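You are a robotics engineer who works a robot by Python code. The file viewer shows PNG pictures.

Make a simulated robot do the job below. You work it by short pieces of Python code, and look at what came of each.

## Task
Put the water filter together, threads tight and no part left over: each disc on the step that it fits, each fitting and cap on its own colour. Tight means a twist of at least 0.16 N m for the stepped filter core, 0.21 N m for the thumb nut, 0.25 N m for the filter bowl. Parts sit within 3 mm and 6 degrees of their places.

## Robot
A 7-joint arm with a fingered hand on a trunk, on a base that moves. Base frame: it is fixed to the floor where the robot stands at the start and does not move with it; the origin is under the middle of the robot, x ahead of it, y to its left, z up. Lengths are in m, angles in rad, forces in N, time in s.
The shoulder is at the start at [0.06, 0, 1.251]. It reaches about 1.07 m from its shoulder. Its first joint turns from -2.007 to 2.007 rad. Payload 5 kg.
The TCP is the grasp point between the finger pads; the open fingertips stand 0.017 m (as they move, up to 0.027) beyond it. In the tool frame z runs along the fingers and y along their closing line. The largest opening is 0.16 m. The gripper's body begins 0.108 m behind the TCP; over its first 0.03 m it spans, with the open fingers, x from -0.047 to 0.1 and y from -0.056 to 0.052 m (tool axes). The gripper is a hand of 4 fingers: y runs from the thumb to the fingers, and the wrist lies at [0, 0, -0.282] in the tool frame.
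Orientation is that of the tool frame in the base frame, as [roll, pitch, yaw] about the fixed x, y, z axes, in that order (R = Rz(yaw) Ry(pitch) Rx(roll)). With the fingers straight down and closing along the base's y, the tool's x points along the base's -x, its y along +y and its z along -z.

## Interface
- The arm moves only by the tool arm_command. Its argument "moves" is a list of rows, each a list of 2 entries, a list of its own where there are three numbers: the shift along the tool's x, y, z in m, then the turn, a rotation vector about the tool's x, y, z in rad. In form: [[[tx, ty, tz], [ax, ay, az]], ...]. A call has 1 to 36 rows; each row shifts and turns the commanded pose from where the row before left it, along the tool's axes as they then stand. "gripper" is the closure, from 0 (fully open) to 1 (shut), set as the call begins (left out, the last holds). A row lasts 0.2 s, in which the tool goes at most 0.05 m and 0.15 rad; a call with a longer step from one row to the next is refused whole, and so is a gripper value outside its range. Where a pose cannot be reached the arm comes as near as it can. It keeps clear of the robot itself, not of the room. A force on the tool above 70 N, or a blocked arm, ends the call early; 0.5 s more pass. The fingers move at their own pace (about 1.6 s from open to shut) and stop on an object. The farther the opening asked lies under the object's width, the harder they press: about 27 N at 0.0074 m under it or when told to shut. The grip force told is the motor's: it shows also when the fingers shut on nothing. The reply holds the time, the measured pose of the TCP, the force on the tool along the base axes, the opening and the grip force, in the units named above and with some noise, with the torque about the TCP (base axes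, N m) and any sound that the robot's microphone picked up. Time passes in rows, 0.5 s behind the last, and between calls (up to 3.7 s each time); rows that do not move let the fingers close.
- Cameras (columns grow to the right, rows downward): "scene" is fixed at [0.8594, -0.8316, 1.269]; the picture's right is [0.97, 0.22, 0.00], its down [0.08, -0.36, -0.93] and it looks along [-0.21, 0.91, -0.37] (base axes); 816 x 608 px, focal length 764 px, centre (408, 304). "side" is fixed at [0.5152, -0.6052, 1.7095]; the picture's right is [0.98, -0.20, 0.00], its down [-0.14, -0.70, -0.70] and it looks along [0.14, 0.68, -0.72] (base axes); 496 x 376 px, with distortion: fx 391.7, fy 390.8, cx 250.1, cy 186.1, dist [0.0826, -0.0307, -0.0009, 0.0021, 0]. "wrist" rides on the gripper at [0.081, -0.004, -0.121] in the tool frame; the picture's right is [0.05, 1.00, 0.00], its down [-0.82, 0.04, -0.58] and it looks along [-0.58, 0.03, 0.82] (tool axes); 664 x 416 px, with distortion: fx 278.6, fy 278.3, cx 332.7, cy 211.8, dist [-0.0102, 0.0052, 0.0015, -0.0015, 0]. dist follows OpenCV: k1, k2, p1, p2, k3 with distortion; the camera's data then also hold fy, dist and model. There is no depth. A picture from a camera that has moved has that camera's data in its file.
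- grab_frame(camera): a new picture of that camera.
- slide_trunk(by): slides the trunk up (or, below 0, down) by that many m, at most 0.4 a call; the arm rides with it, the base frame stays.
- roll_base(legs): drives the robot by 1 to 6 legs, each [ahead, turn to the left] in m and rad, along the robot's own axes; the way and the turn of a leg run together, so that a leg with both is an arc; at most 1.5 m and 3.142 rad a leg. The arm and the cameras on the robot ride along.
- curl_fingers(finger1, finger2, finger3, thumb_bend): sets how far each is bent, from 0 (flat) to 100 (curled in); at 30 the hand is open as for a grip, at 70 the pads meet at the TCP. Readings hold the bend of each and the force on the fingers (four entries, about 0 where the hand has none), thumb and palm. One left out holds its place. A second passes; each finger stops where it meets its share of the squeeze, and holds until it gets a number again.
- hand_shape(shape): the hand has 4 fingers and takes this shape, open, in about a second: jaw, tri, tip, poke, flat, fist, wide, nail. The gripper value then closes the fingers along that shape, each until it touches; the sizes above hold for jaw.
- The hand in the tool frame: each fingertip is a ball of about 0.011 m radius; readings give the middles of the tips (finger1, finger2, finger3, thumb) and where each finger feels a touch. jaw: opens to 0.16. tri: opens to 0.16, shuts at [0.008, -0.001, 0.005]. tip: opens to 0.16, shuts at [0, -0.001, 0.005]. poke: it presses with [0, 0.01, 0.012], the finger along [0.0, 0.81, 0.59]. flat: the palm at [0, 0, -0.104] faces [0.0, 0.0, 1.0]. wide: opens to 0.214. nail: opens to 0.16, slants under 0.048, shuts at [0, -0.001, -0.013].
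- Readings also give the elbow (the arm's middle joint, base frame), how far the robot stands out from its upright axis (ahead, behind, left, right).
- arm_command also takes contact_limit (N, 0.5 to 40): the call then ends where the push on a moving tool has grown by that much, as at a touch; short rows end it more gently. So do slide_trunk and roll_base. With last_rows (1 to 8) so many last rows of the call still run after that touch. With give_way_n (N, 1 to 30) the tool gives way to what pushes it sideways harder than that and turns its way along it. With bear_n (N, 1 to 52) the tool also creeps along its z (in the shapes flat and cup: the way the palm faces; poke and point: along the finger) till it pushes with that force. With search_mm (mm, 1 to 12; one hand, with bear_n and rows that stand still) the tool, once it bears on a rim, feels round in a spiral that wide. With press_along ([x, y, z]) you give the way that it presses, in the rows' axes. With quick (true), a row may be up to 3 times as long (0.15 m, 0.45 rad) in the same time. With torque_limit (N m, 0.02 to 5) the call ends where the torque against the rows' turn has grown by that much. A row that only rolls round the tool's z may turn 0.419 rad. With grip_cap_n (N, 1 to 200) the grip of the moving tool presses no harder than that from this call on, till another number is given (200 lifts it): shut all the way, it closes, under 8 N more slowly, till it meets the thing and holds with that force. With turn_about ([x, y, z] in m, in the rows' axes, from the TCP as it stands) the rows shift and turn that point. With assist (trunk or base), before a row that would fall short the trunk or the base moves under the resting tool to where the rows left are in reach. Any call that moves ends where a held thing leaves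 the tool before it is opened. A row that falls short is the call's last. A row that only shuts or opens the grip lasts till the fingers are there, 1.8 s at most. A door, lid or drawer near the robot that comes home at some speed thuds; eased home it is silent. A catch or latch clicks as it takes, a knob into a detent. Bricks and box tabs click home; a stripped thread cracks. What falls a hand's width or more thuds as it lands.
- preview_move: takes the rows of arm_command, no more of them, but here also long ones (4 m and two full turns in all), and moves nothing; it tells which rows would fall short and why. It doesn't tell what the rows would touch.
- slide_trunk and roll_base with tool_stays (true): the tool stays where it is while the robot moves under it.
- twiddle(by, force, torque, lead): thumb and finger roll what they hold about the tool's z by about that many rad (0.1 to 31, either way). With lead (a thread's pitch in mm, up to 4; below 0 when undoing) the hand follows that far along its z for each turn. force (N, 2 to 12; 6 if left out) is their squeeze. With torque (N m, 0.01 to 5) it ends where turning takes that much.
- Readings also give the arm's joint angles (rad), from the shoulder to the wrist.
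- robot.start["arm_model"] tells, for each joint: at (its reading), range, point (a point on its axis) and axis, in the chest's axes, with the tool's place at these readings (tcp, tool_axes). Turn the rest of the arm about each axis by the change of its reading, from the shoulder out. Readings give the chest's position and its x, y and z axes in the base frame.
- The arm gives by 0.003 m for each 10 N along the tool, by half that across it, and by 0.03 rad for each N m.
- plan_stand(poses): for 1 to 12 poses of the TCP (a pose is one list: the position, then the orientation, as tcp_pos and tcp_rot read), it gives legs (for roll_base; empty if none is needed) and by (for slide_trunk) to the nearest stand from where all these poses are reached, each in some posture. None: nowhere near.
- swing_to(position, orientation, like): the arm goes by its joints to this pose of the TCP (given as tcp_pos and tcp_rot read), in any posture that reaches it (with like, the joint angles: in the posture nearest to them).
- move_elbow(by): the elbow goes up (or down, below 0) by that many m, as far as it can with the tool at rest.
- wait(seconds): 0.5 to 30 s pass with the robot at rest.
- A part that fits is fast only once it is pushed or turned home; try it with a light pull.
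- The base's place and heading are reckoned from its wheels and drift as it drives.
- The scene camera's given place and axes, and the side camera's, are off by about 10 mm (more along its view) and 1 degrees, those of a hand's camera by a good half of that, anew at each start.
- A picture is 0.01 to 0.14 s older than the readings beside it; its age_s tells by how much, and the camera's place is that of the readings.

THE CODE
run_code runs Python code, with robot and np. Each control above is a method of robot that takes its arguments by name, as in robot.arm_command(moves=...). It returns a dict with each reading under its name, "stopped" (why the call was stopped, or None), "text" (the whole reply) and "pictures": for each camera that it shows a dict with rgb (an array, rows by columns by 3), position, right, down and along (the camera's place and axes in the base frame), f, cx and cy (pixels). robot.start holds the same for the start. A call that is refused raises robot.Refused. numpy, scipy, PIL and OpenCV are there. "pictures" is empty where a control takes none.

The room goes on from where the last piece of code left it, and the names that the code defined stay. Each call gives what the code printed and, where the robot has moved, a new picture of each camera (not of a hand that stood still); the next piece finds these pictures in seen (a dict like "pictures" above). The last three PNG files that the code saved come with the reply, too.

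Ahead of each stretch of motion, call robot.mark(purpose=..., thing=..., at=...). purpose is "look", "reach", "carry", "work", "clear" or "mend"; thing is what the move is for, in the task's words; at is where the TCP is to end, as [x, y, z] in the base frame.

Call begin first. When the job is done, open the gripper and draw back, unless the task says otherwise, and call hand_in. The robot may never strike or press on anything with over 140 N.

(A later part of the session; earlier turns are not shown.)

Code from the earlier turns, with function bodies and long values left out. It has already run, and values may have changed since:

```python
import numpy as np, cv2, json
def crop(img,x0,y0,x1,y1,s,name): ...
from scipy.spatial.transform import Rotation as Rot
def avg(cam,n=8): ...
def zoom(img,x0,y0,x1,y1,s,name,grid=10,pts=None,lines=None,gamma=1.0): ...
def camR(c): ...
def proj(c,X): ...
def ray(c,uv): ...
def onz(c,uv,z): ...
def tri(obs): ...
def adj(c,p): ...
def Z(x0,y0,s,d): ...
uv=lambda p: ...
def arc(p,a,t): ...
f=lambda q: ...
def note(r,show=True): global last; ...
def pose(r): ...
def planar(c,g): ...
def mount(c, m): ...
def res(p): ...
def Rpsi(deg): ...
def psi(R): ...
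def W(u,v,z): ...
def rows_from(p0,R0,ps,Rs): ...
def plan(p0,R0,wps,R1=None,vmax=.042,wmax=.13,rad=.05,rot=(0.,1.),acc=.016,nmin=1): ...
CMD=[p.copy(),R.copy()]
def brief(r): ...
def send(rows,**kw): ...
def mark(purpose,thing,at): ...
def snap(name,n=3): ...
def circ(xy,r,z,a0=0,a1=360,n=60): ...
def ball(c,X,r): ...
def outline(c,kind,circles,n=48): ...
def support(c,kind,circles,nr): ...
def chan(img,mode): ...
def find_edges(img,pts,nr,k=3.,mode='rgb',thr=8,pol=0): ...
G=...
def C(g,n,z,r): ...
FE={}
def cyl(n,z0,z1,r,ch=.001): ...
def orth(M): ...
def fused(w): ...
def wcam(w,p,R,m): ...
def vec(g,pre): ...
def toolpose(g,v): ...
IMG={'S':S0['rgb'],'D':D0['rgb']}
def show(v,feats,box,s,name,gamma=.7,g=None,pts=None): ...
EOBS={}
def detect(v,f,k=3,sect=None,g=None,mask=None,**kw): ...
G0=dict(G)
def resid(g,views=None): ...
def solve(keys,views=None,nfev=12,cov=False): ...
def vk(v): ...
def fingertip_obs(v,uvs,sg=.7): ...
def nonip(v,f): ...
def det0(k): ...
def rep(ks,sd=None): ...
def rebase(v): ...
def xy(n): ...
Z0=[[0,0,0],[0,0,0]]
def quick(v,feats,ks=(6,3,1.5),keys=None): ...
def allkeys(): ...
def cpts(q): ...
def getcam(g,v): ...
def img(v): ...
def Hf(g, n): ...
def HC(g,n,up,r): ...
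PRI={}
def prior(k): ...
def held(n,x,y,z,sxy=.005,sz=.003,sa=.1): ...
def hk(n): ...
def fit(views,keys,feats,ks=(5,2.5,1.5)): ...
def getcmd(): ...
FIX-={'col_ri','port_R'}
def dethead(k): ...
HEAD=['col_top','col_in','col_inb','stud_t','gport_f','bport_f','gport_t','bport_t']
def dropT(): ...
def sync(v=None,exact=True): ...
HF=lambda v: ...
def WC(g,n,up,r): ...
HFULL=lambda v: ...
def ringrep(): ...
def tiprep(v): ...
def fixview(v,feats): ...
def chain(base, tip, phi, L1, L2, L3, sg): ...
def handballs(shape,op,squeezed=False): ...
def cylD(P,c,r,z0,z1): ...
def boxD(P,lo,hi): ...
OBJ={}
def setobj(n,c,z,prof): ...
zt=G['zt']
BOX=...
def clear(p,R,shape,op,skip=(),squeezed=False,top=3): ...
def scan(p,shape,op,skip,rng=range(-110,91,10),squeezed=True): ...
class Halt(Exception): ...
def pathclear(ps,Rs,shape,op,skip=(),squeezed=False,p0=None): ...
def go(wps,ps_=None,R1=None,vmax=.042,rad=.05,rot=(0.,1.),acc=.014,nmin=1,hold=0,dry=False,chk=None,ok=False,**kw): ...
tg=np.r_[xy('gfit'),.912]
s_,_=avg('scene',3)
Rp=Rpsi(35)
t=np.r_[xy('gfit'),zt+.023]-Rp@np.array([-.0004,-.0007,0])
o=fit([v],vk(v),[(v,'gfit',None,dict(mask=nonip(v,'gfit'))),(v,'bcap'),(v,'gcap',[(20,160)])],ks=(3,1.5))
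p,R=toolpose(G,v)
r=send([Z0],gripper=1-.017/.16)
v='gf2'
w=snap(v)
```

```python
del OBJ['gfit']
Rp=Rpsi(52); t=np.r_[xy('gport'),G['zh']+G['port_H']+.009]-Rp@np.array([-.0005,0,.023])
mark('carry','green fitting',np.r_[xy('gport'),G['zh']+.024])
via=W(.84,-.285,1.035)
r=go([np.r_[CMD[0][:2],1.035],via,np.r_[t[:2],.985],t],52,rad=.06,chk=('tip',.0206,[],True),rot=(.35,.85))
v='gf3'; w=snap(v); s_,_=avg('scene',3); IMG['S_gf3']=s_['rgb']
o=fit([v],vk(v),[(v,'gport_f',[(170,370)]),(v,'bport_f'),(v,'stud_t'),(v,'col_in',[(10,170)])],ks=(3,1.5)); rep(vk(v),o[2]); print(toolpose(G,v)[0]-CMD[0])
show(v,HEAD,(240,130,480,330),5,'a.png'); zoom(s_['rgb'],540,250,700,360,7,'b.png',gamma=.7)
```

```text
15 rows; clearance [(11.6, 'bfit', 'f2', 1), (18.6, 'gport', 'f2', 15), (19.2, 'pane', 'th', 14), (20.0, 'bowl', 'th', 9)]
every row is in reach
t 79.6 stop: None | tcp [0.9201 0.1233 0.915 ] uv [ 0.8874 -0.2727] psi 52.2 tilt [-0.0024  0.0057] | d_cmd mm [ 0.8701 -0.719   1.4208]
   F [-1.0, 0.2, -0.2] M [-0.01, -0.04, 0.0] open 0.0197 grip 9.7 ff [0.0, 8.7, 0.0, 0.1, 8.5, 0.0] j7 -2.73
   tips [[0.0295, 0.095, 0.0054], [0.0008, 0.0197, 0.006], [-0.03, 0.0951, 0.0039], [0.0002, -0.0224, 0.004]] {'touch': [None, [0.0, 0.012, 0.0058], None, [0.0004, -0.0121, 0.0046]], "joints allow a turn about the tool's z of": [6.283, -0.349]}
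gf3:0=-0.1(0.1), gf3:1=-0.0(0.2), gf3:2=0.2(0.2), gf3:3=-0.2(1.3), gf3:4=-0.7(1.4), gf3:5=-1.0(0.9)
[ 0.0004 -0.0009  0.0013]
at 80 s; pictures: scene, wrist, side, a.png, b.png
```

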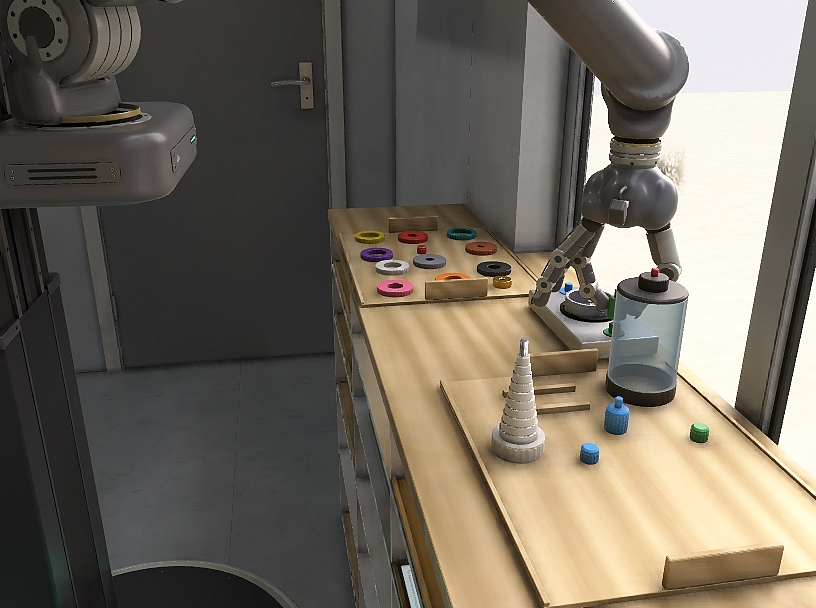

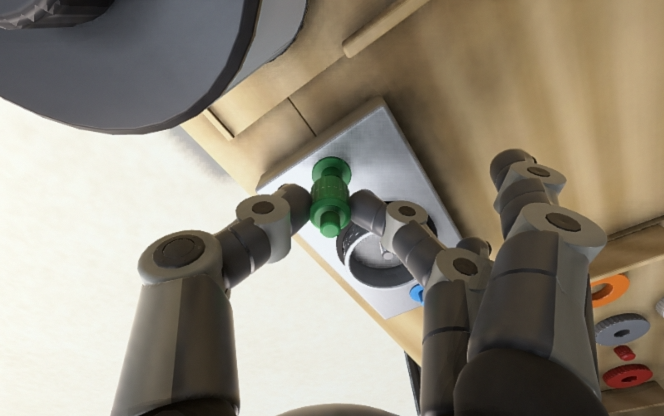

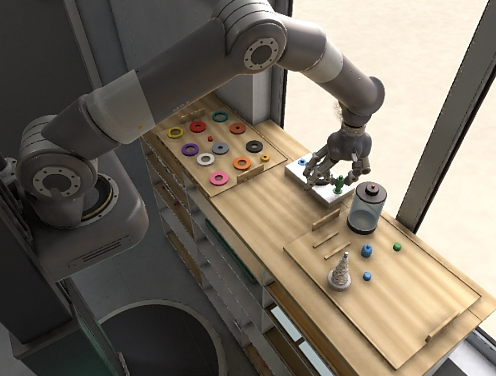

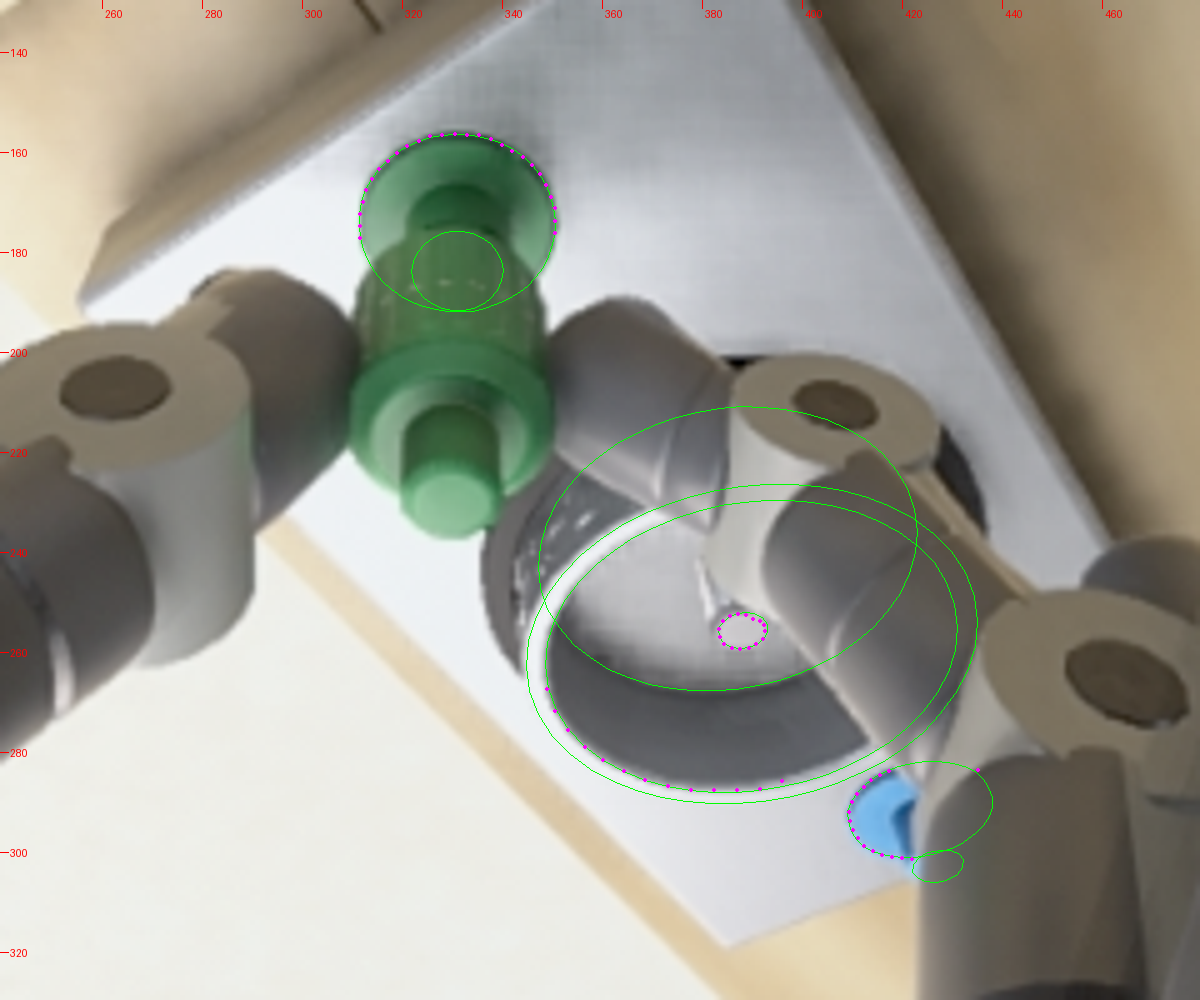

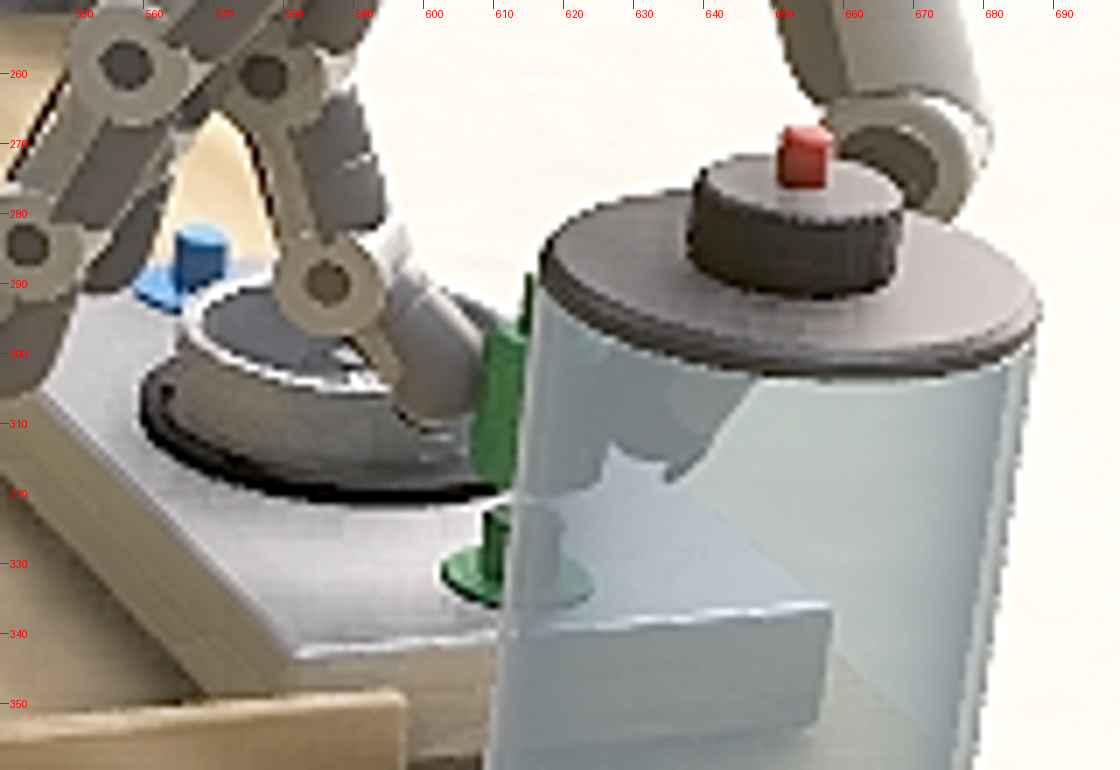

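```python
for k,v_ in dict(fit_c=.0028,fit_c2=.003,gnip=.005,bnip=.0037,nip_c=.001).items(): G[k]=G0[k]=v_
def fitprof(g): return [(0,g['fit_r']),(g['fit_h']-g['fit_c'],g['fit_r']),(g['fit_h'],g['fit_r']-g['fit_c2'])]
def nipprof(g,n): return [(g['fit_h'],g[n]),(g['fit_H']-g['nip_c'],g[n]),(g['fit_H'],g[n]-g['nip_c'])]
for n in 'gb':
    FE[n+'fit']=('hull',lambda g,n=n:[C(g,n+'fit',g['zt']+h,r) for h,r in fitprof(g)],dict(mode='chroma',thr=5))
    FE[n+'fit_n']=('hull',lambda g,n=n:[C(g,n+'fit',g['zt']+h,r) for h,r in nipprof(g,n+'nip')],dict(mode='rgb',thr=5))
    FE[n+'fit_sh']=('hull',lambda g,n=n:[C(g,n+'fit',g['zt']+g['fit_h']-g['fit_c'],g['fit_r'])],dict(mode='rgb',thr=3))
    FE['h'+n+'fit']=('hull',lambda g,n=n:[HC(g,'hf',h,r) for h,r in fitprof(g)],dict(mode='rgb',thr=5))
    FE['h'+n+'fit_n']=('hull',lambda g,n=n:[HC(g,'hf',h,r) for h,r in nipprof(g,n+'nip')],dict(mode='rgb',thr=5))
    FE['h'+n+'fit_sh']=('hull',lambda g,n=n:[HC(g,'hf',g['fit_h']-g['fit_c'],g['fit_r'])],dict(mode='rgb',thr=3))
FIX-={'gnip'}; FIX|={'fit_c2','nip_c'}
for k in(3,1.5):
    for v in('gf0','gf1','ring_n0'):
        detect(v,'gfit',k,mask=nonip(v,'gfit'),mode='rgb' if v=='gf1' else 'chroma')
    for v in('gf0','gf1'): detect(v,'gfit_n',k,[(-10,190)]);detect(v,'gfit_sh',k,[(215,325)])
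    detect('S','gfit_n',k,[(170,370)],mode='chroma')
    keys=['fit_r','fit_h','fit_c','fit_H','gnip','gfit_x','gfit_y']+vk('gf0')+vk('gf1')
    o=solve(keys,nfev=5); rep(keys[:7],o[2])
show('gf1',['gfit','gfit_n','gfit_sh'],(290,160,370,250),10,'a.png')
p,R=toolpose(G,'gf1'); q=R.T@(np.r_[xy('gfit'),G['zt']]-p); print(q*1e3)
for v in('gf2','gf3'):
    held('hf',-.0003,0,q[2]-.0003,sxy=.001,sz=.0007); T='T'+v
    o=fit([T],hk('hf'),[(T,'hgfit',[(200,340)] if v=='gf2' else [(200,250),(290,340)]),(T,'hgfit',[(200,340),(20,45),(135,160)] if v=='gf2' else [(200,245),(295,340),(20,45),(135,160)]),(T,'hgfit_n',[(-10,190)]),(T,'hgfit_sh',[(215,325)])],ks=(3,1.5)); rep(hk('hf'),o[2])
    show(T,['hgfit','hgfit_n','hgfit_sh'],(290,150,370,250),10,'b.png' if v=='gf2' else 'c.png'); dropT()
```

```text
fit_r=11.8(0.0), fit_h=27.7(0.2), fit_c=3.6(0.2), fit_H=38.1(0.2), gnip=5.4(0.1), gfit_x=967.8(0.1), gfit_y=-137.5(0.1)
fit_r=11.8(0.0), fit_h=27.7(0.2), fit_c=3.6(0.2), fit_H=38.0(0.1), gnip=5.5(0.1), gfit_x=967.8(0.1), gfit_y=-137.5(0.1)
[-0.914  -0.8921 23.4096]
hf_x=-0.7(0.2), hf_y=-0.6(0.1), hf_z=23.0(0.4), hf_a=26.5(4.4), hf_b=43.8(5.4)
hf_x=-0.9(0.3), hf_y=-0.5(0.1), hf_z=23.5(0.4), hf_a=16.1(4.2), hf_b=43.1(6.7)
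at 80 s; pictures: a.png, b.png, c.png
```

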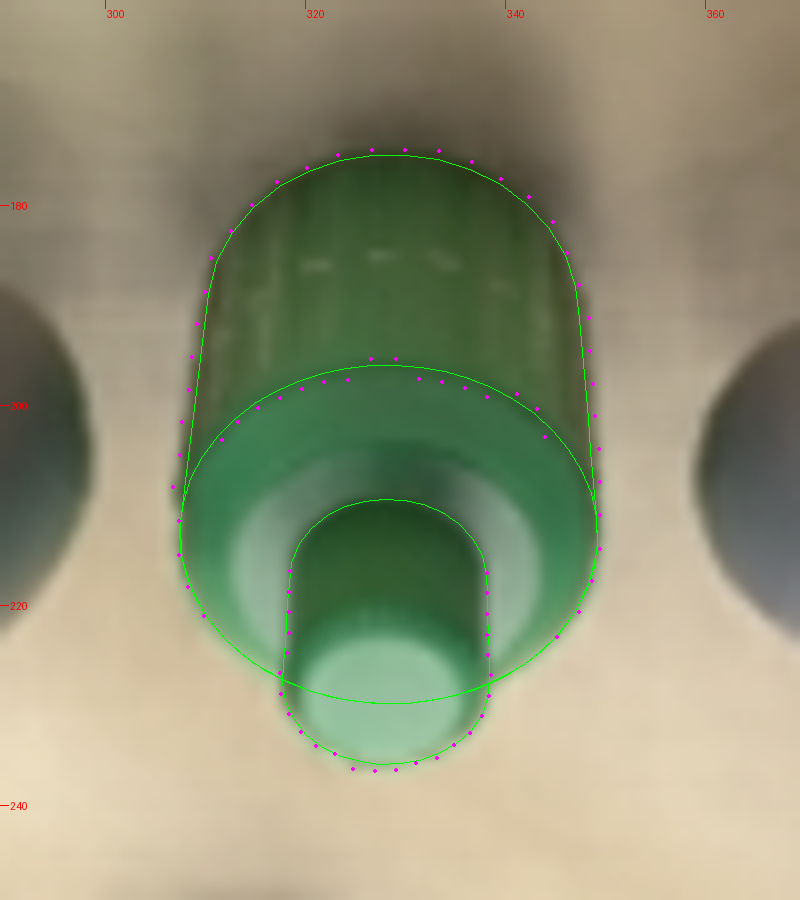

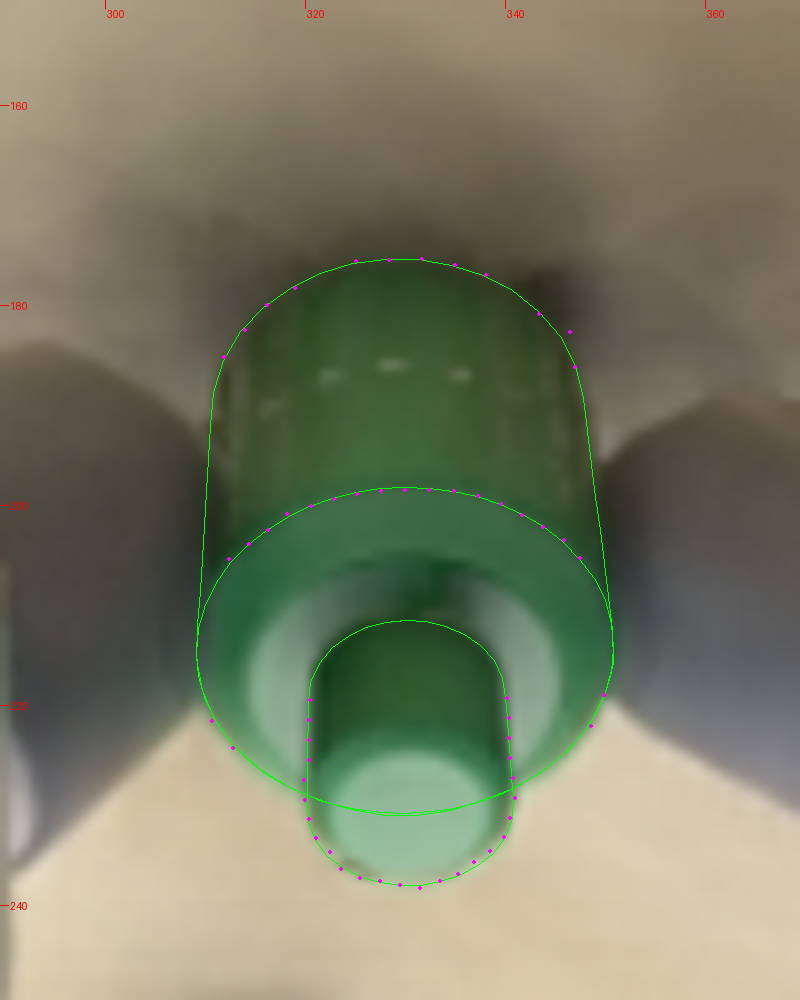

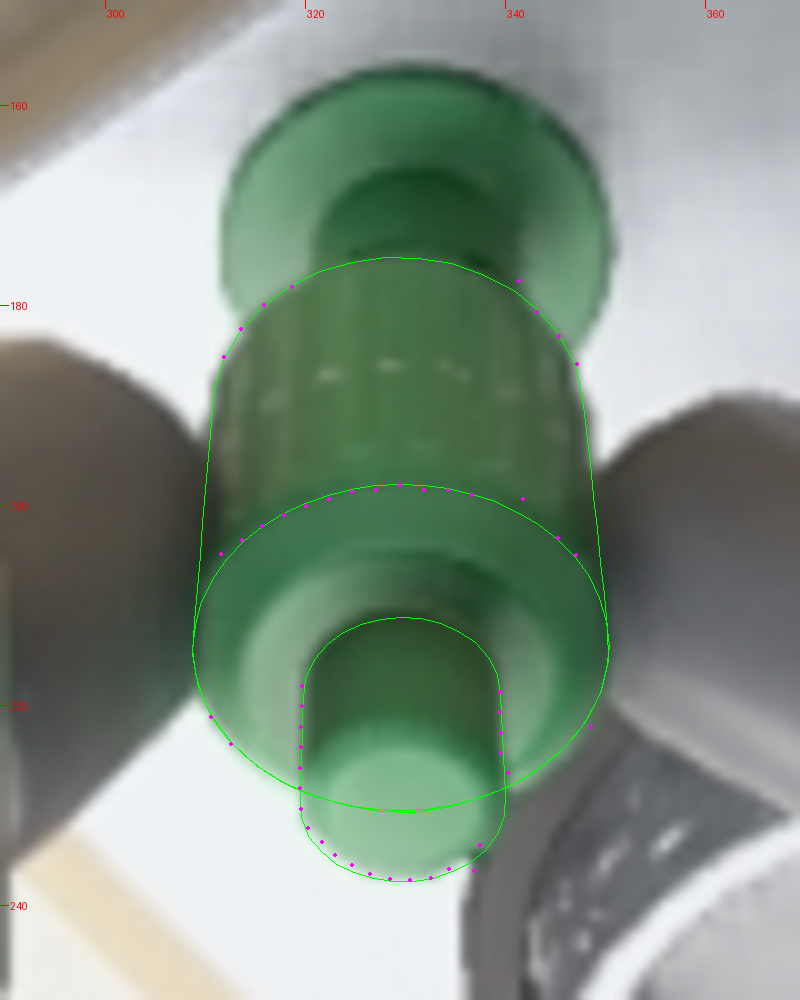

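```python
CMD[0]=toolpose(G,'gf3')[0]
o_=np.array([-.0009,-.0005,.0235]); Rp=Rpsi(52)@Rot.from_rotvec([-.016,-.025,0]).as_matrix()
seat=np.r_[xy('gport'),G['zh']+G['port_t']]-Rp@o_
mark('work','green fitting',seat)
r=go([seat+[0,0,.0165]],R1=Rp,acc=.005,nmin=2)
v='gf4'; w=snap(v)
o=fit([v],vk(v),[(v,'gport_f',[(190,350)]),(v,'stud_t'),(v,'col_in',[(80,170)])],ks=(3,1.5)); p,R=toolpose(G,v); print('bottom-port top',uv(p+R@o_-np.r_[xy('gport'),G['zh']+G['port_H']])*1e3)
show(v,HEAD,(240,130,480,330),5,'a.png')
CMD[0]=p
r=go([seat+[0,0,.0145],seat-[0,0,.002]],vmax=.003,acc=.003,rad=.002,contact_limit=6)
v='gf5'; w=snap(v); print('above seat mm',(pose(r)[0]-seat)*1e3)
s_,_=avg('scene',3); zoom(s_['rgb'],540,250,700,360,7,'c.png',gamma=.7);zoom(w['rgb'],280,150,380,250,8,'b.png',gamma=.6)
```

```text
t 80.4 stop: None | tcp [0.9183 0.124  0.9092] uv [ 0.886  -0.2713] psi 52.2 tilt [-0.0071  0.0294] | d_cmd mm [-0.5821  0.9132  0.148 ]
   F [0.2, 0.0, 0.7] M [0.02, -0.03, -0.04] open 0.0197 grip 9.6 ff [0.0, 8.6, 0.1, 0.0, 8.7, 0.1] j7 -2.742
   tips [[0.0295, 0.095, 0.0054], [0.0008, 0.0197, 0.006], [-0.03, 0.0951, 0.0039], [0.0002, -0.0224, 0.004]] {'touch': [None, [-0.0002, 0.0121, 0.0063], None, [0.0001, -0.0117, 0.0035]], "joints allow a turn about the tool's z of": [6.283, -0.349]}
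bottom-port top [[-0.5484 -0.1175  4.2923]]
t 82.6 stop: stopped in row 7: the force on the tool changed by as much as was asked; the commanded pose now lies on the row's line, as far along as the tool got | tcp [0.9195 0.1235 0.894 ] uv [ 0.8869 -0.2722] psi 52.2 tilt [-0.0071  0.0294] | d_cmd mm [0.6179 0.4132 3.448 ]
   F [-0.3, -1.0, 2.2] M [-0.01, 0.02, 0.0] open 0.0204 grip 12.3 ff [0.0, 11.3, 0.0, 0.0, 11.2, 0.0] j7 -2.731
   tips [[0.0295, 0.095, 0.0054], [0.0008, 0.0197, 0.006], [-0.03, 0.0951, 0.0039], [-0.0005, -0.0211, 0.0033]] {'touch': [None, [-0.0002, 0.0127, 0.0063], None, [0.0004, -0.0123, 0.0042]], "joints allow a turn about the tool's z of": [6.283, -0.349], 'heard': 'snap', 'stopped in row 7': "the force on the tool changed by as much as was asked; the commanded pose now lies on the row's line, as far along as the tool got"}
above seat mm [0.6179 0.4132 1.448 ]
at 83 s; pictures: scene, wrist, side, a.png, c.png, b.png
```

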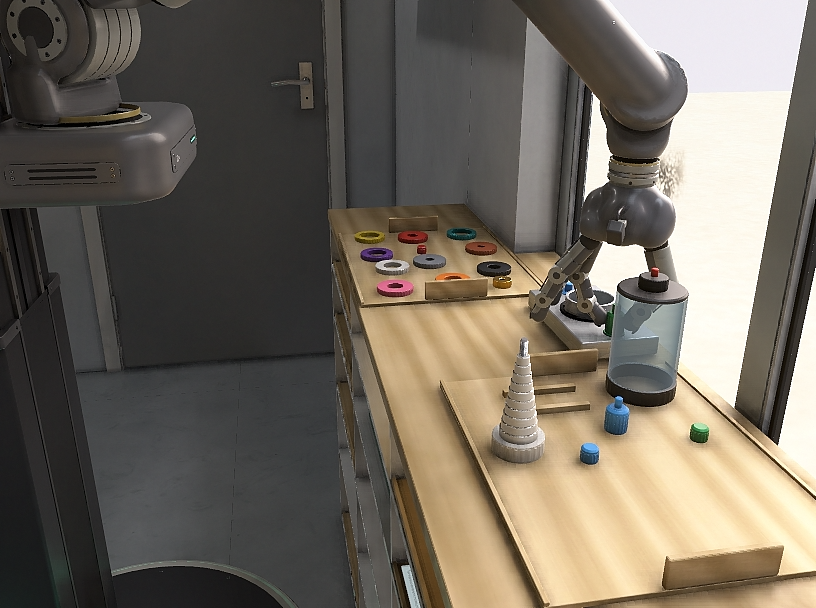

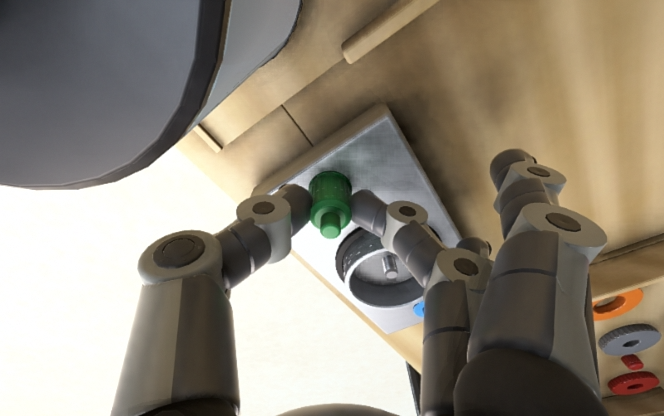

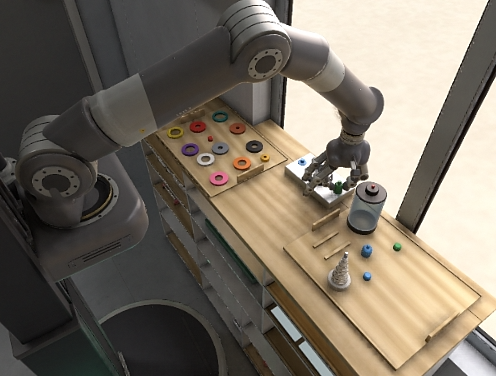

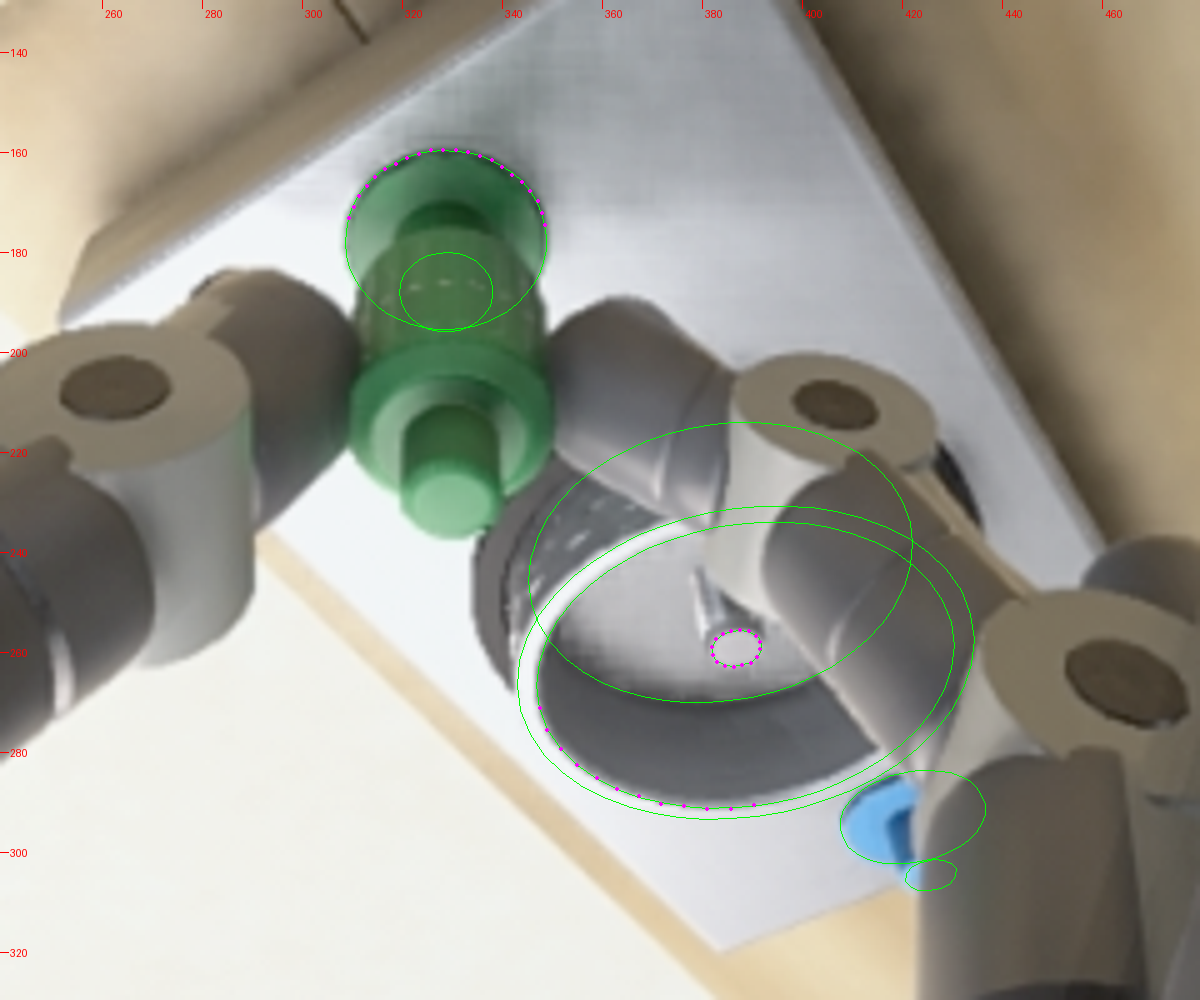

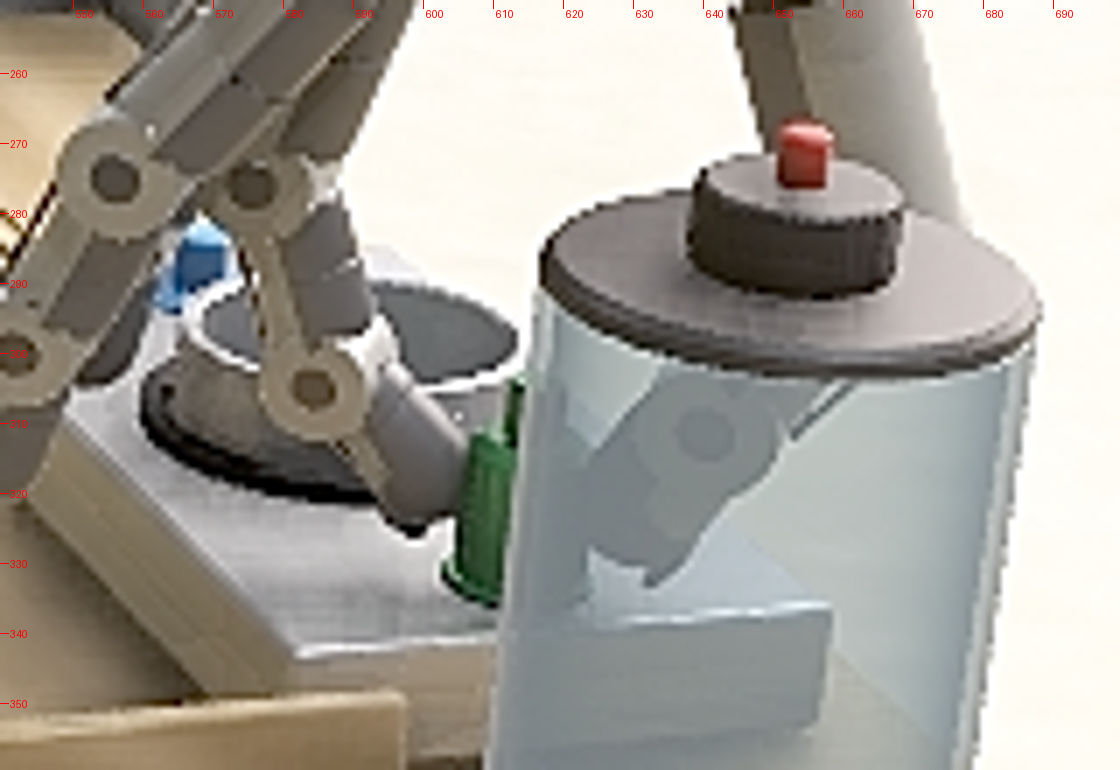

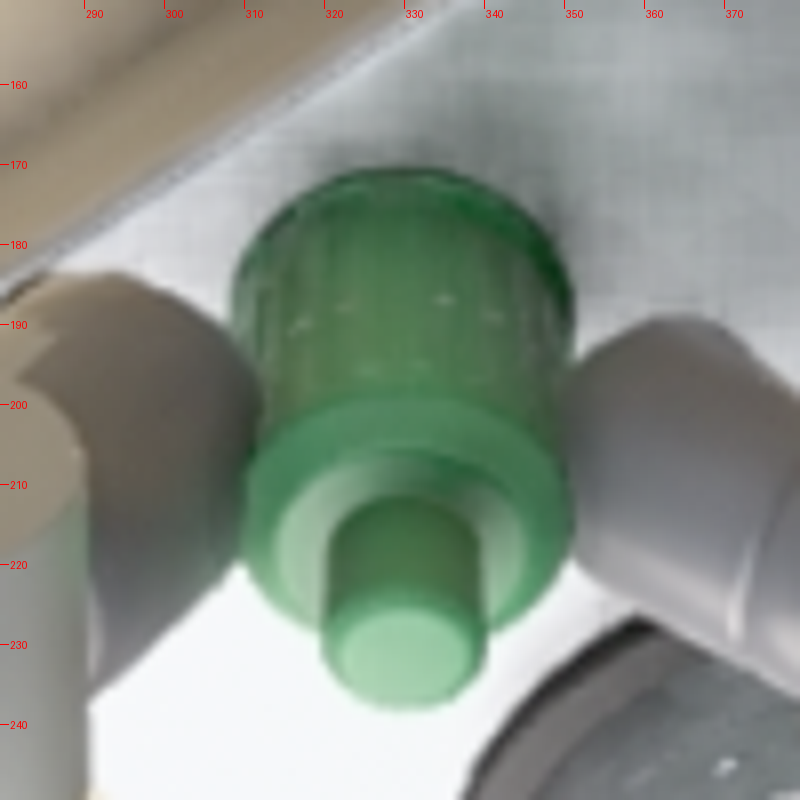

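```python
v='gf5'
o=fit([v],vk(v),[(v,'gport_f',[(190,350)]),(v,'stud_t'),(v,'col_in',[(80,170)])],ks=(2,1.5)); p,R=toolpose(G,v)
held('hf',-.0003,0,.023,sxy=.001,sz=.001); T='T'+v
o=fit([T],hk('hf'),[(T,'hgfit',[(20,45),(135,160)]),(T,'hgfit_n',[(-10,190)]),(T,'hgfit_sh',[(215,325)])],ks=(3,1.5)); rep(hk('hf'),o[2]); dropT()
oo,Rh=Hf(G,'hf'); print('nipple top rel. port foot',uv(p+R@(oo-Rh[:,2]*G['fit_H'])-np.r_[xy('gport'),G['zh']])*1e3, G['fit_H']+G['port_t'])
CMD[0],CMD[1]=getcmd()
r=go([CMD[0]+[0,0,.003]],vmax=.001,acc=.001,contact_limit=4.5)
```

```text
hf_x=-1.2(0.6), hf_y=-0.3(0.3), hf_z=23.4(0.5), hf_a=13.8(10.4), hf_b=48.5(19.3)
nipple top rel. port foot [[ 0.5905  0.8865 40.3511]] 0.03911254042886606
t 84.2 stop: stopped in row 4: the force on the tool changed by as much as was asked; the commanded pose now lies on the row's line, as far along as the tool got | tcp [0.9195 0.1236 0.8943] uv [ 0.887  -0.2721] psi 52.2 tilt [-0.0071  0.0294] | d_cmd mm [ 0.5028 -0.0695 -1.0537]
   F [-0.4, 0.7, -0.2] M [-0.03, 0.0, 0.02] open 0.0204 grip 12.7 ff [0.0, 11.1, 0.0, 0.1, 10.8, 0.0] j7 -2.731
   tips [[0.0295, 0.095, 0.0054], [0.0008, 0.0197, 0.006], [-0.03, 0.0951, 0.0039], [0.0002, -0.0224, 0.004]] {'touch': [None, [0.0005, 0.0119, 0.0062], None, [-0.0001, -0.0127, 0.0046]], "joints allow a turn about the tool's z of": [6.283, -0.349], 'stopped in row 4': "the force on the tool changed by as much as was asked; the commanded pose now lies on the row's line, as far along as the tool got"}
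at 84 s; pictures: scene, wrist, side
```

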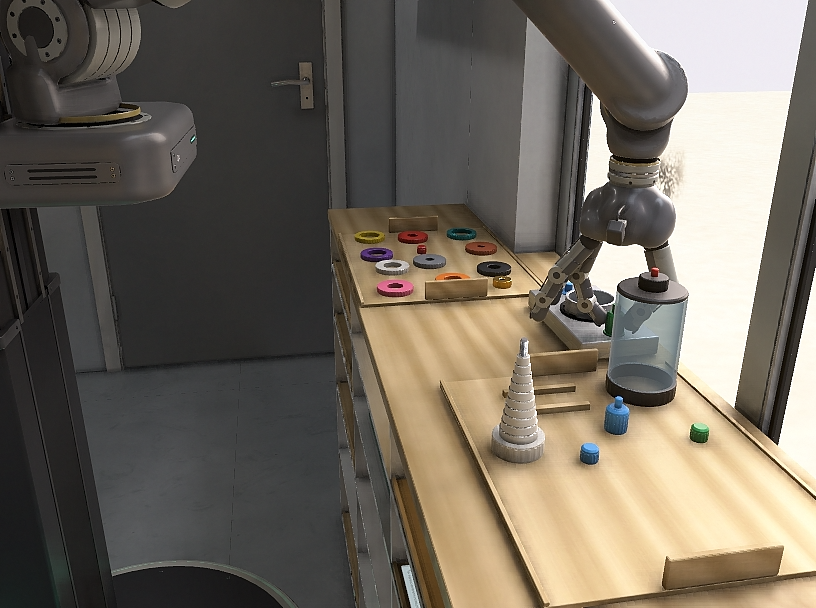

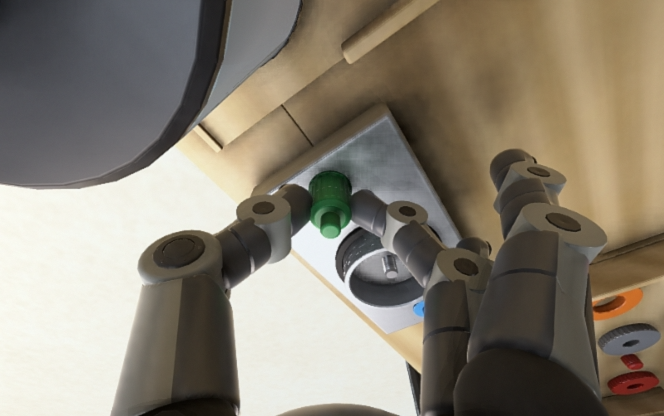

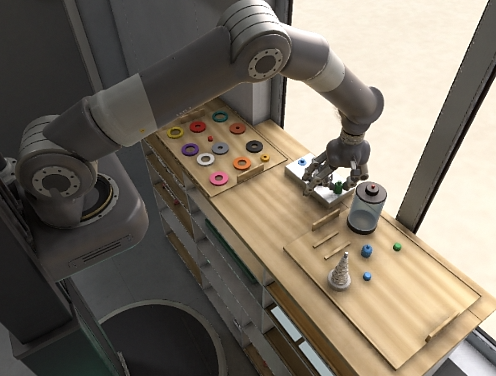

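```python
def go(wps,ps_=None,R1=None,vmax=.042,rad=.05,rot=(0.,1.),acc=.014,nmin=1,hold=0,pre=0,dry=False,chk=None,ok=False,**kw):
    if ps_ is not None: R1=Rpsi(ps_)
    ps,Rs=plan(CMD[0],CMD[1],wps,R1,vmax=vmax,rad=rad,rot=rot,acc=acc,nmin=nmin)
    rows=[[[0,0,0],[0,0,0]]]*pre+rows_from(CMD[0],CMD[1],ps,Rs)+[[[0,0,0],[0,0,0]]]*hold
    if chk:
        c=pathclear(ps,Rs,*chk); print(len(rows),'rows; clearance',c)
        if c[0][0]<1 and not dry and not ok: raise Halt('path too close')
    if dry or chk:
        q=robot.preview_move(moves=rows)['text'].split('\n')[0]; print(q)
        if dry: return
        if 'every row' not in q: raise Halt(q)
    r=send(rows,**kw)
    if r['stopped'] and not('contact_limit' in kw and 'force on the tool changed' in r['stopped']): raise Halt(r['stopped'])
    return r
def brief(r):
    p,R=pose(r)
    print('t',r['clock'],'stop:',(r['stopped'] or '')[:90],'| tcp',p,'uv',uv(p)[0,:2],'psi %.1f'%psi(R),'tilt',R[:2,2],'| d_cmd',np.round((p-CMD[0])*1e3,1))
    print('   F',r['contact_force'],'M',r['moment'],'open',r['opening'],'grip',r['grasp_force'],'ff',r['finger forces'],'j7',r['joint angles'][6])
    print('   tips',r['fingertips'],{k:v for k,v in r.items() if k not in robot.start and k!='pictures' and not k.startswith(('stopped','joints allow'))})
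setobj('gfit',xy('gport'),G['zh']+.0011,[(.0118,0,.0277),(.0055,0,.038)])
CMD[0],CMD[1]=getcmd()
mark('clear','green fitting',CMD[0]+[0,0,.05])
r=send([Z0],gripper=1-.035/.16)
tg=np.r_[xy('bfit'),.912]
mark('reach','blue fitting',np.r_[xy('bfit'),zt+.024])
r=go([np.r_[CMD[0][:2],.975],W(.82,-.33,1.025),np.r_[tg[:2],1.025],tg],45,rad=.06,chk=('tip',.034,['gport']))
v='bf0'; w=snap(v)
o=fit([v],vk(v),[(v,'bfit',None,dict(mask=nonip(v,'bfit'))),(v,'bfit_sh',[(215,325)]),(v,'bcap')],ks=(4,2)); rep(vk(v),o[2])
show(v,['bfit','bfit_n','gcap','bcap','bowl_sk','core_f'],(160,0,560,300),3,'a.png')
print(toolpose(G,v)[0]-CMD[0])
```

```text
t 85.7 stop:  | tcp [0.9195 0.1236 0.8943] uv [ 0.887  -0.2721] psi 52.2 tilt [-0.0071  0.0294] | d_cmd [ 0.5 -0.2  0.3]
   F [0.2, 0.0, -0.3] M [0.01, 0.01, 0.0] open 0.035 grip 0.1 ff [0.0, 0.1, 0.1, 0.0, 0.0, 0.1] j7 -2.731
   tips [[0.029, 0.1242, -0.014], [0.0, 0.0281, 0.0066], [-0.0306, 0.1236, -0.014], [0.0004, -0.0302, 0.0037]] {'mean force': [-0.21, -0.03, 0.08]}
12 rows; clearance [(5.5, 'gfit', 'f2', 1), (10.6, 'plate', 'th', 1), (15.1, 'bowl', 'th', 6), (16.7, 'pane', 'th', 1)]
every row is in reach
t 88.6 stop:  | tcp [ 0.9221 -0.0881  0.9119] uv [ 0.8008 -0.4655] psi 45.1 tilt [-0.0021  0.0018] | d_cmd [ 0.3 -0.4 -0.1]
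   F [0.2, 0.5, 0.1] M [0.0, -0.01, 0.03] open 0.035 grip 0.1 ff [0.0, 0.0, 0.0, 0.1, 0.0, 0.0] j7 -2.889
   tips [[0.029, 0.1242, -0.014], [0.0, 0.0281, 0.0066], [-0.0307, 0.124, -0.0149], [0.0004, -0.0302, 0.0037]] {}
bf0:0=-0.5(0.1), bf0:1=-0.2(0.1), bf0:2=-0.4(0.3), bf0:3=0.5(1.4), bf0:4=-0.4(1.5), bf0:5=-0.5(1.1)
[-0.0011 -0.0009 -0.001 ]
at 89 s; pictures: scene, wrist, side, a.png
```

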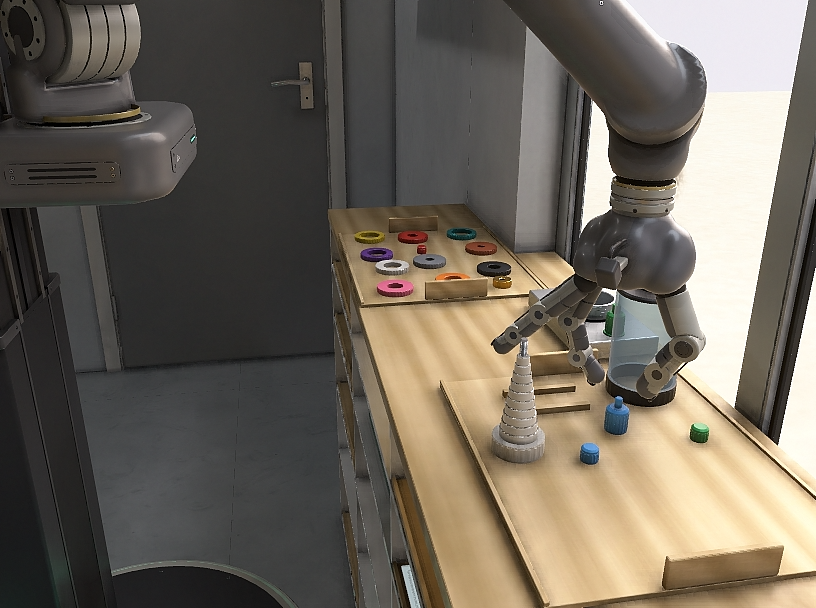

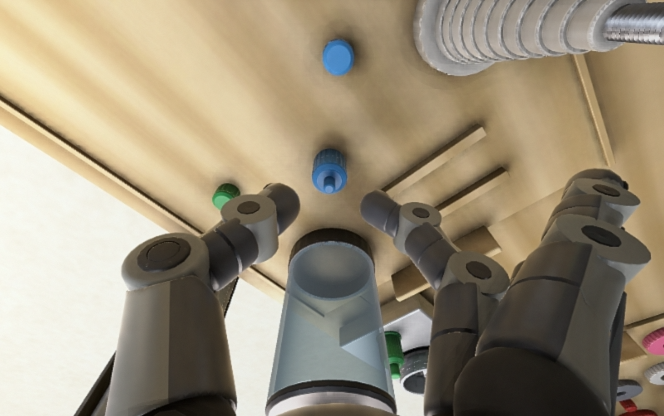

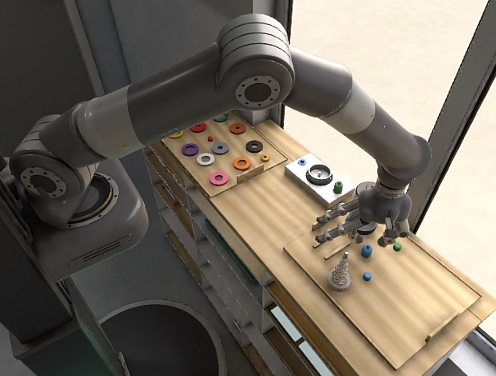

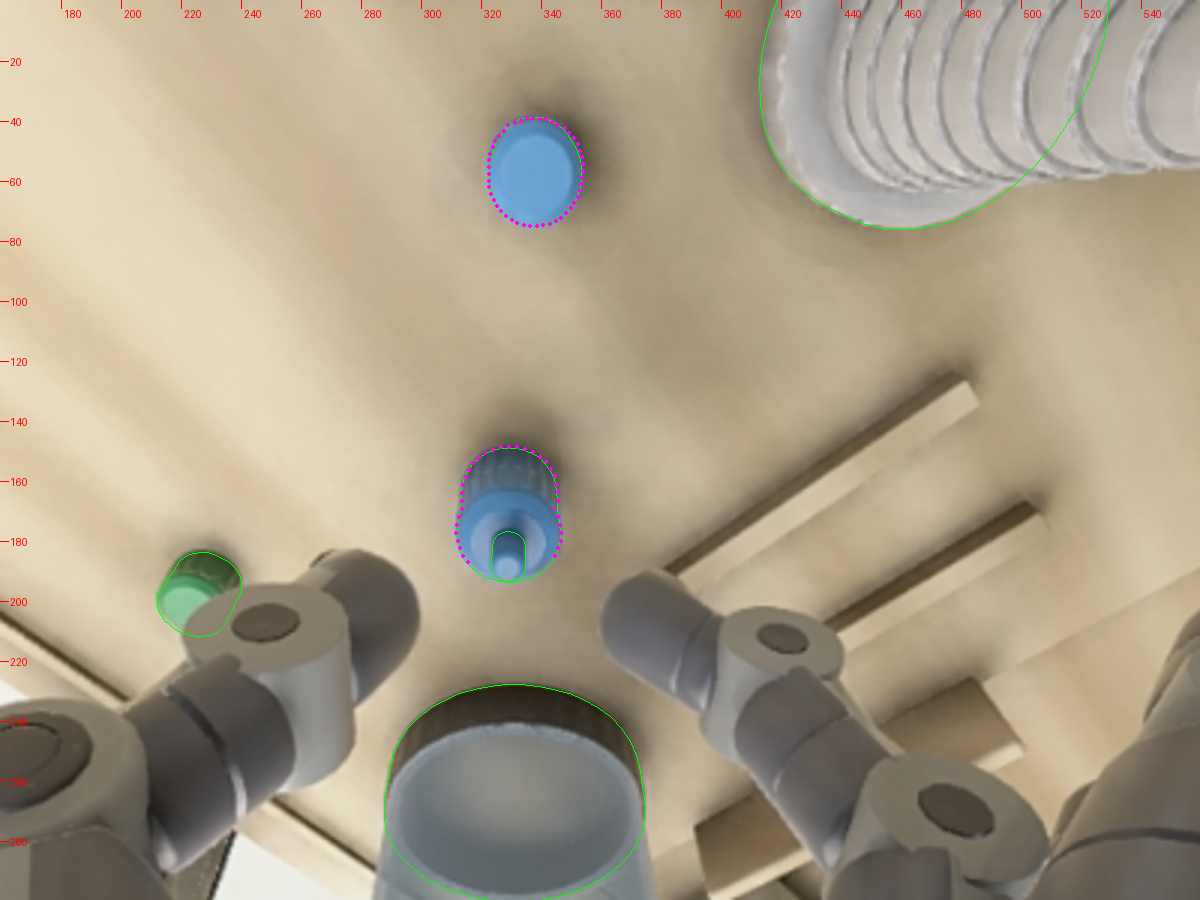

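```python
BOX['rails']=((.68,-.425,0),(.78,-.355,zt+.008))
CMD[0]=toolpose(G,'bf0')[0]
Rp=Rpsi(45); t=np.r_[xy('bfit'),zt+.0228]-Rp@np.array([.0001,-.0005,0])
r=go([t],45,acc=.01,chk=('tip',.034,['bfit']))
w=snap('bf1')
del OBJ['bfit']
Rp=Rpsi(45); tb=np.r_[xy('bport'),G['zh']+G['port_H']+.008]-Rp@np.array([-.0003,-.0003,.0235])
wps=[np.r_[CMD[0][:2],1.03],W(.82,-.30,1.03),np.r_[tb[:2],.98],tb]
go(wps,45,rad=.06,chk=('tip',.0206,[],True),dry=True)
r=send([Z0],gripper=1-.016/.16)
if r['grasp_force']<5: raise Halt('no grip')
mark('carry','blue fitting',np.r_[xy('bport'),G['zh']+.024])
r=go(wps,45,rad=.06)
v='bf3'; w=snap(v); s_,_=avg('scene',3); IMG['S_bf3']=s_['rgb']
v='bf1'; o=fit([v],vk(v)+['bnip'],[(v,'bfit',None,dict(mask=nonip(v,'bfit'))),(v,'bfit_sh',[(215,325)]),(v,'bfit_n',[(-10,190)]),(v,'bcap'),(v,'bowl_sk',[(200,330)])],ks=(3,1.5)); rep(['bnip'],o[2])
p,R=toolpose(G,v); q=R.T@(np.r_[xy('bfit'),G['zt']]-p); print('fitting in tool',q*1e3)
v='bf3'
o=fit([v],vk(v),[(v,'bport_f',[(170,370)]),(v,'col_in',[(10,170)]),(v,'stud_t')],ks=(3,1.5)); rep(vk(v),o[2]); print(toolpose(G,v)[0]-CMD[0])
show(v,HEAD,(130,0,480,300),3,'a.png'); zoom(s_['rgb'],520,230,680,340,7,'b.png',gamma=.7)
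held('hf',-.0003,0,q[2],sxy=.001,sz=.0005); T='T'+v
o=fit([T],hk('hf'),[(T,'hbfit',[(200,245),(295,340),(20,45),(135,160)]),(T,'hbfit_n',[(-10,190)]),(T,'hbfit_sh',[(215,325)])],ks=(3,1.5)); rep(hk('hf'),o[2])
show(T,['hbfit','hbfit_n','hbfit_sh'],(290,150,370,250),10,'c.png'); dropT()
```

```text
4 rows; clearance [(10.3, 'rails', 'f2', 4), (13.5, 'h3', 'f3', 4), (19.2, 'bowl', 'body', 4), (31.1, 'gcap', 'th', 4)]
every row is in reach
t 89.7 stop:  | tcp [ 0.9238 -0.0859  0.8706] uv [ 0.8033 -0.4642] psi 45.1 tilt [-0.0024  0.0009] | d_cmd [2.4 1.6 1.3]
   F [0.6, 0.0, -0.1] M [0.0, -0.01, 0.0] open 0.035 grip 0.1 ff [0.0, 0.1, 0.0, 0.0, 0.1, 0.0] j7 -2.857
   tips [[0.029, 0.1242, -0.014], [0.0, 0.0281, 0.0066], [-0.0307, 0.124, -0.0149], [0.0004, -0.0302, 0.0037]] {}
16 rows; clearance [(7.2, 'rails', 'f1', 1), (14.9, 'h3', 'f3', 1), (18.3, 'bport', 'f2', 16), (21.7, 'bowl', 'body', 1)]
every row is in reach
t 91.2 stop:  | tcp [ 0.9236 -0.0859  0.8708] uv [ 0.8031 -0.4642] psi 45.1 tilt [-0.0021  0.0018] | d_cmd [2.2 1.6 1.5]
   F [0.3, 0.2, 0.8] M [-0.02, -0.02, 0.03] open 0.0223 grip 20.3 ff [0.0, 16.5, 0.0, 0.0, 16.5, 0.0] j7 -2.857
   tips [[0.03, 0.1115, -0.0041], [0.0002, 0.0181, 0.0053], [-0.0296, 0.1094, -0.0041], [-0.0006, -0.023, 0.0026]] {'mean force': [0.02, -0.03, 0.37], 'touch': [None, [0.0, 0.0114, 0.0051], None, [0.0, -0.0123, 0.0032]]}
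t 94.9 stop:  | tcp [0.8549 0.2655 0.9157] uv [ 0.8876 -0.1162] psi 45.1 tilt [-0.0024  0.0009] | d_cmd [ 2.1 -0.2  2.6]
   F [-0.5, 0.1, 0.1] M [0.03, 0.0, -0.02] open 0.0219 grip 19.9 ff [0.0, 16.4, 0.0, 0.0, 16.4, 0.0] j7 -2.307
   tips [[0.0306, 0.0977, 0.0039], [0.0002, 0.0181, 0.0053], [-0.0304, 0.0945, 0.0048], [-0.0006, -0.023, 0.0026]] {'touch': [None, [-0.0003, 0.0104, 0.0046], None, [0.0002, -0.0116, 0.0026]]}
bnip=3.9(0.1)
fitting in tool [ 1.204   0.0238 23.6809]
bf3:0=0.2(0.1), bf3:1=0.0(0.1), bf3:2=0.2(0.3), bf3:3=1.8(1.4), bf3:4=1.1(1.5), bf3:5=-1.0(1.2)
[ 0.0019 -0.0002  0.0024]
hf_x=1.1(0.2), hf_y=-0.9(0.1), hf_z=23.6(0.4), hf_a=8.7(3.9), hf_b=29.1(6.3)
at 95 s; pictures: scene, wrist, side, a.png, b.png, c.png
```

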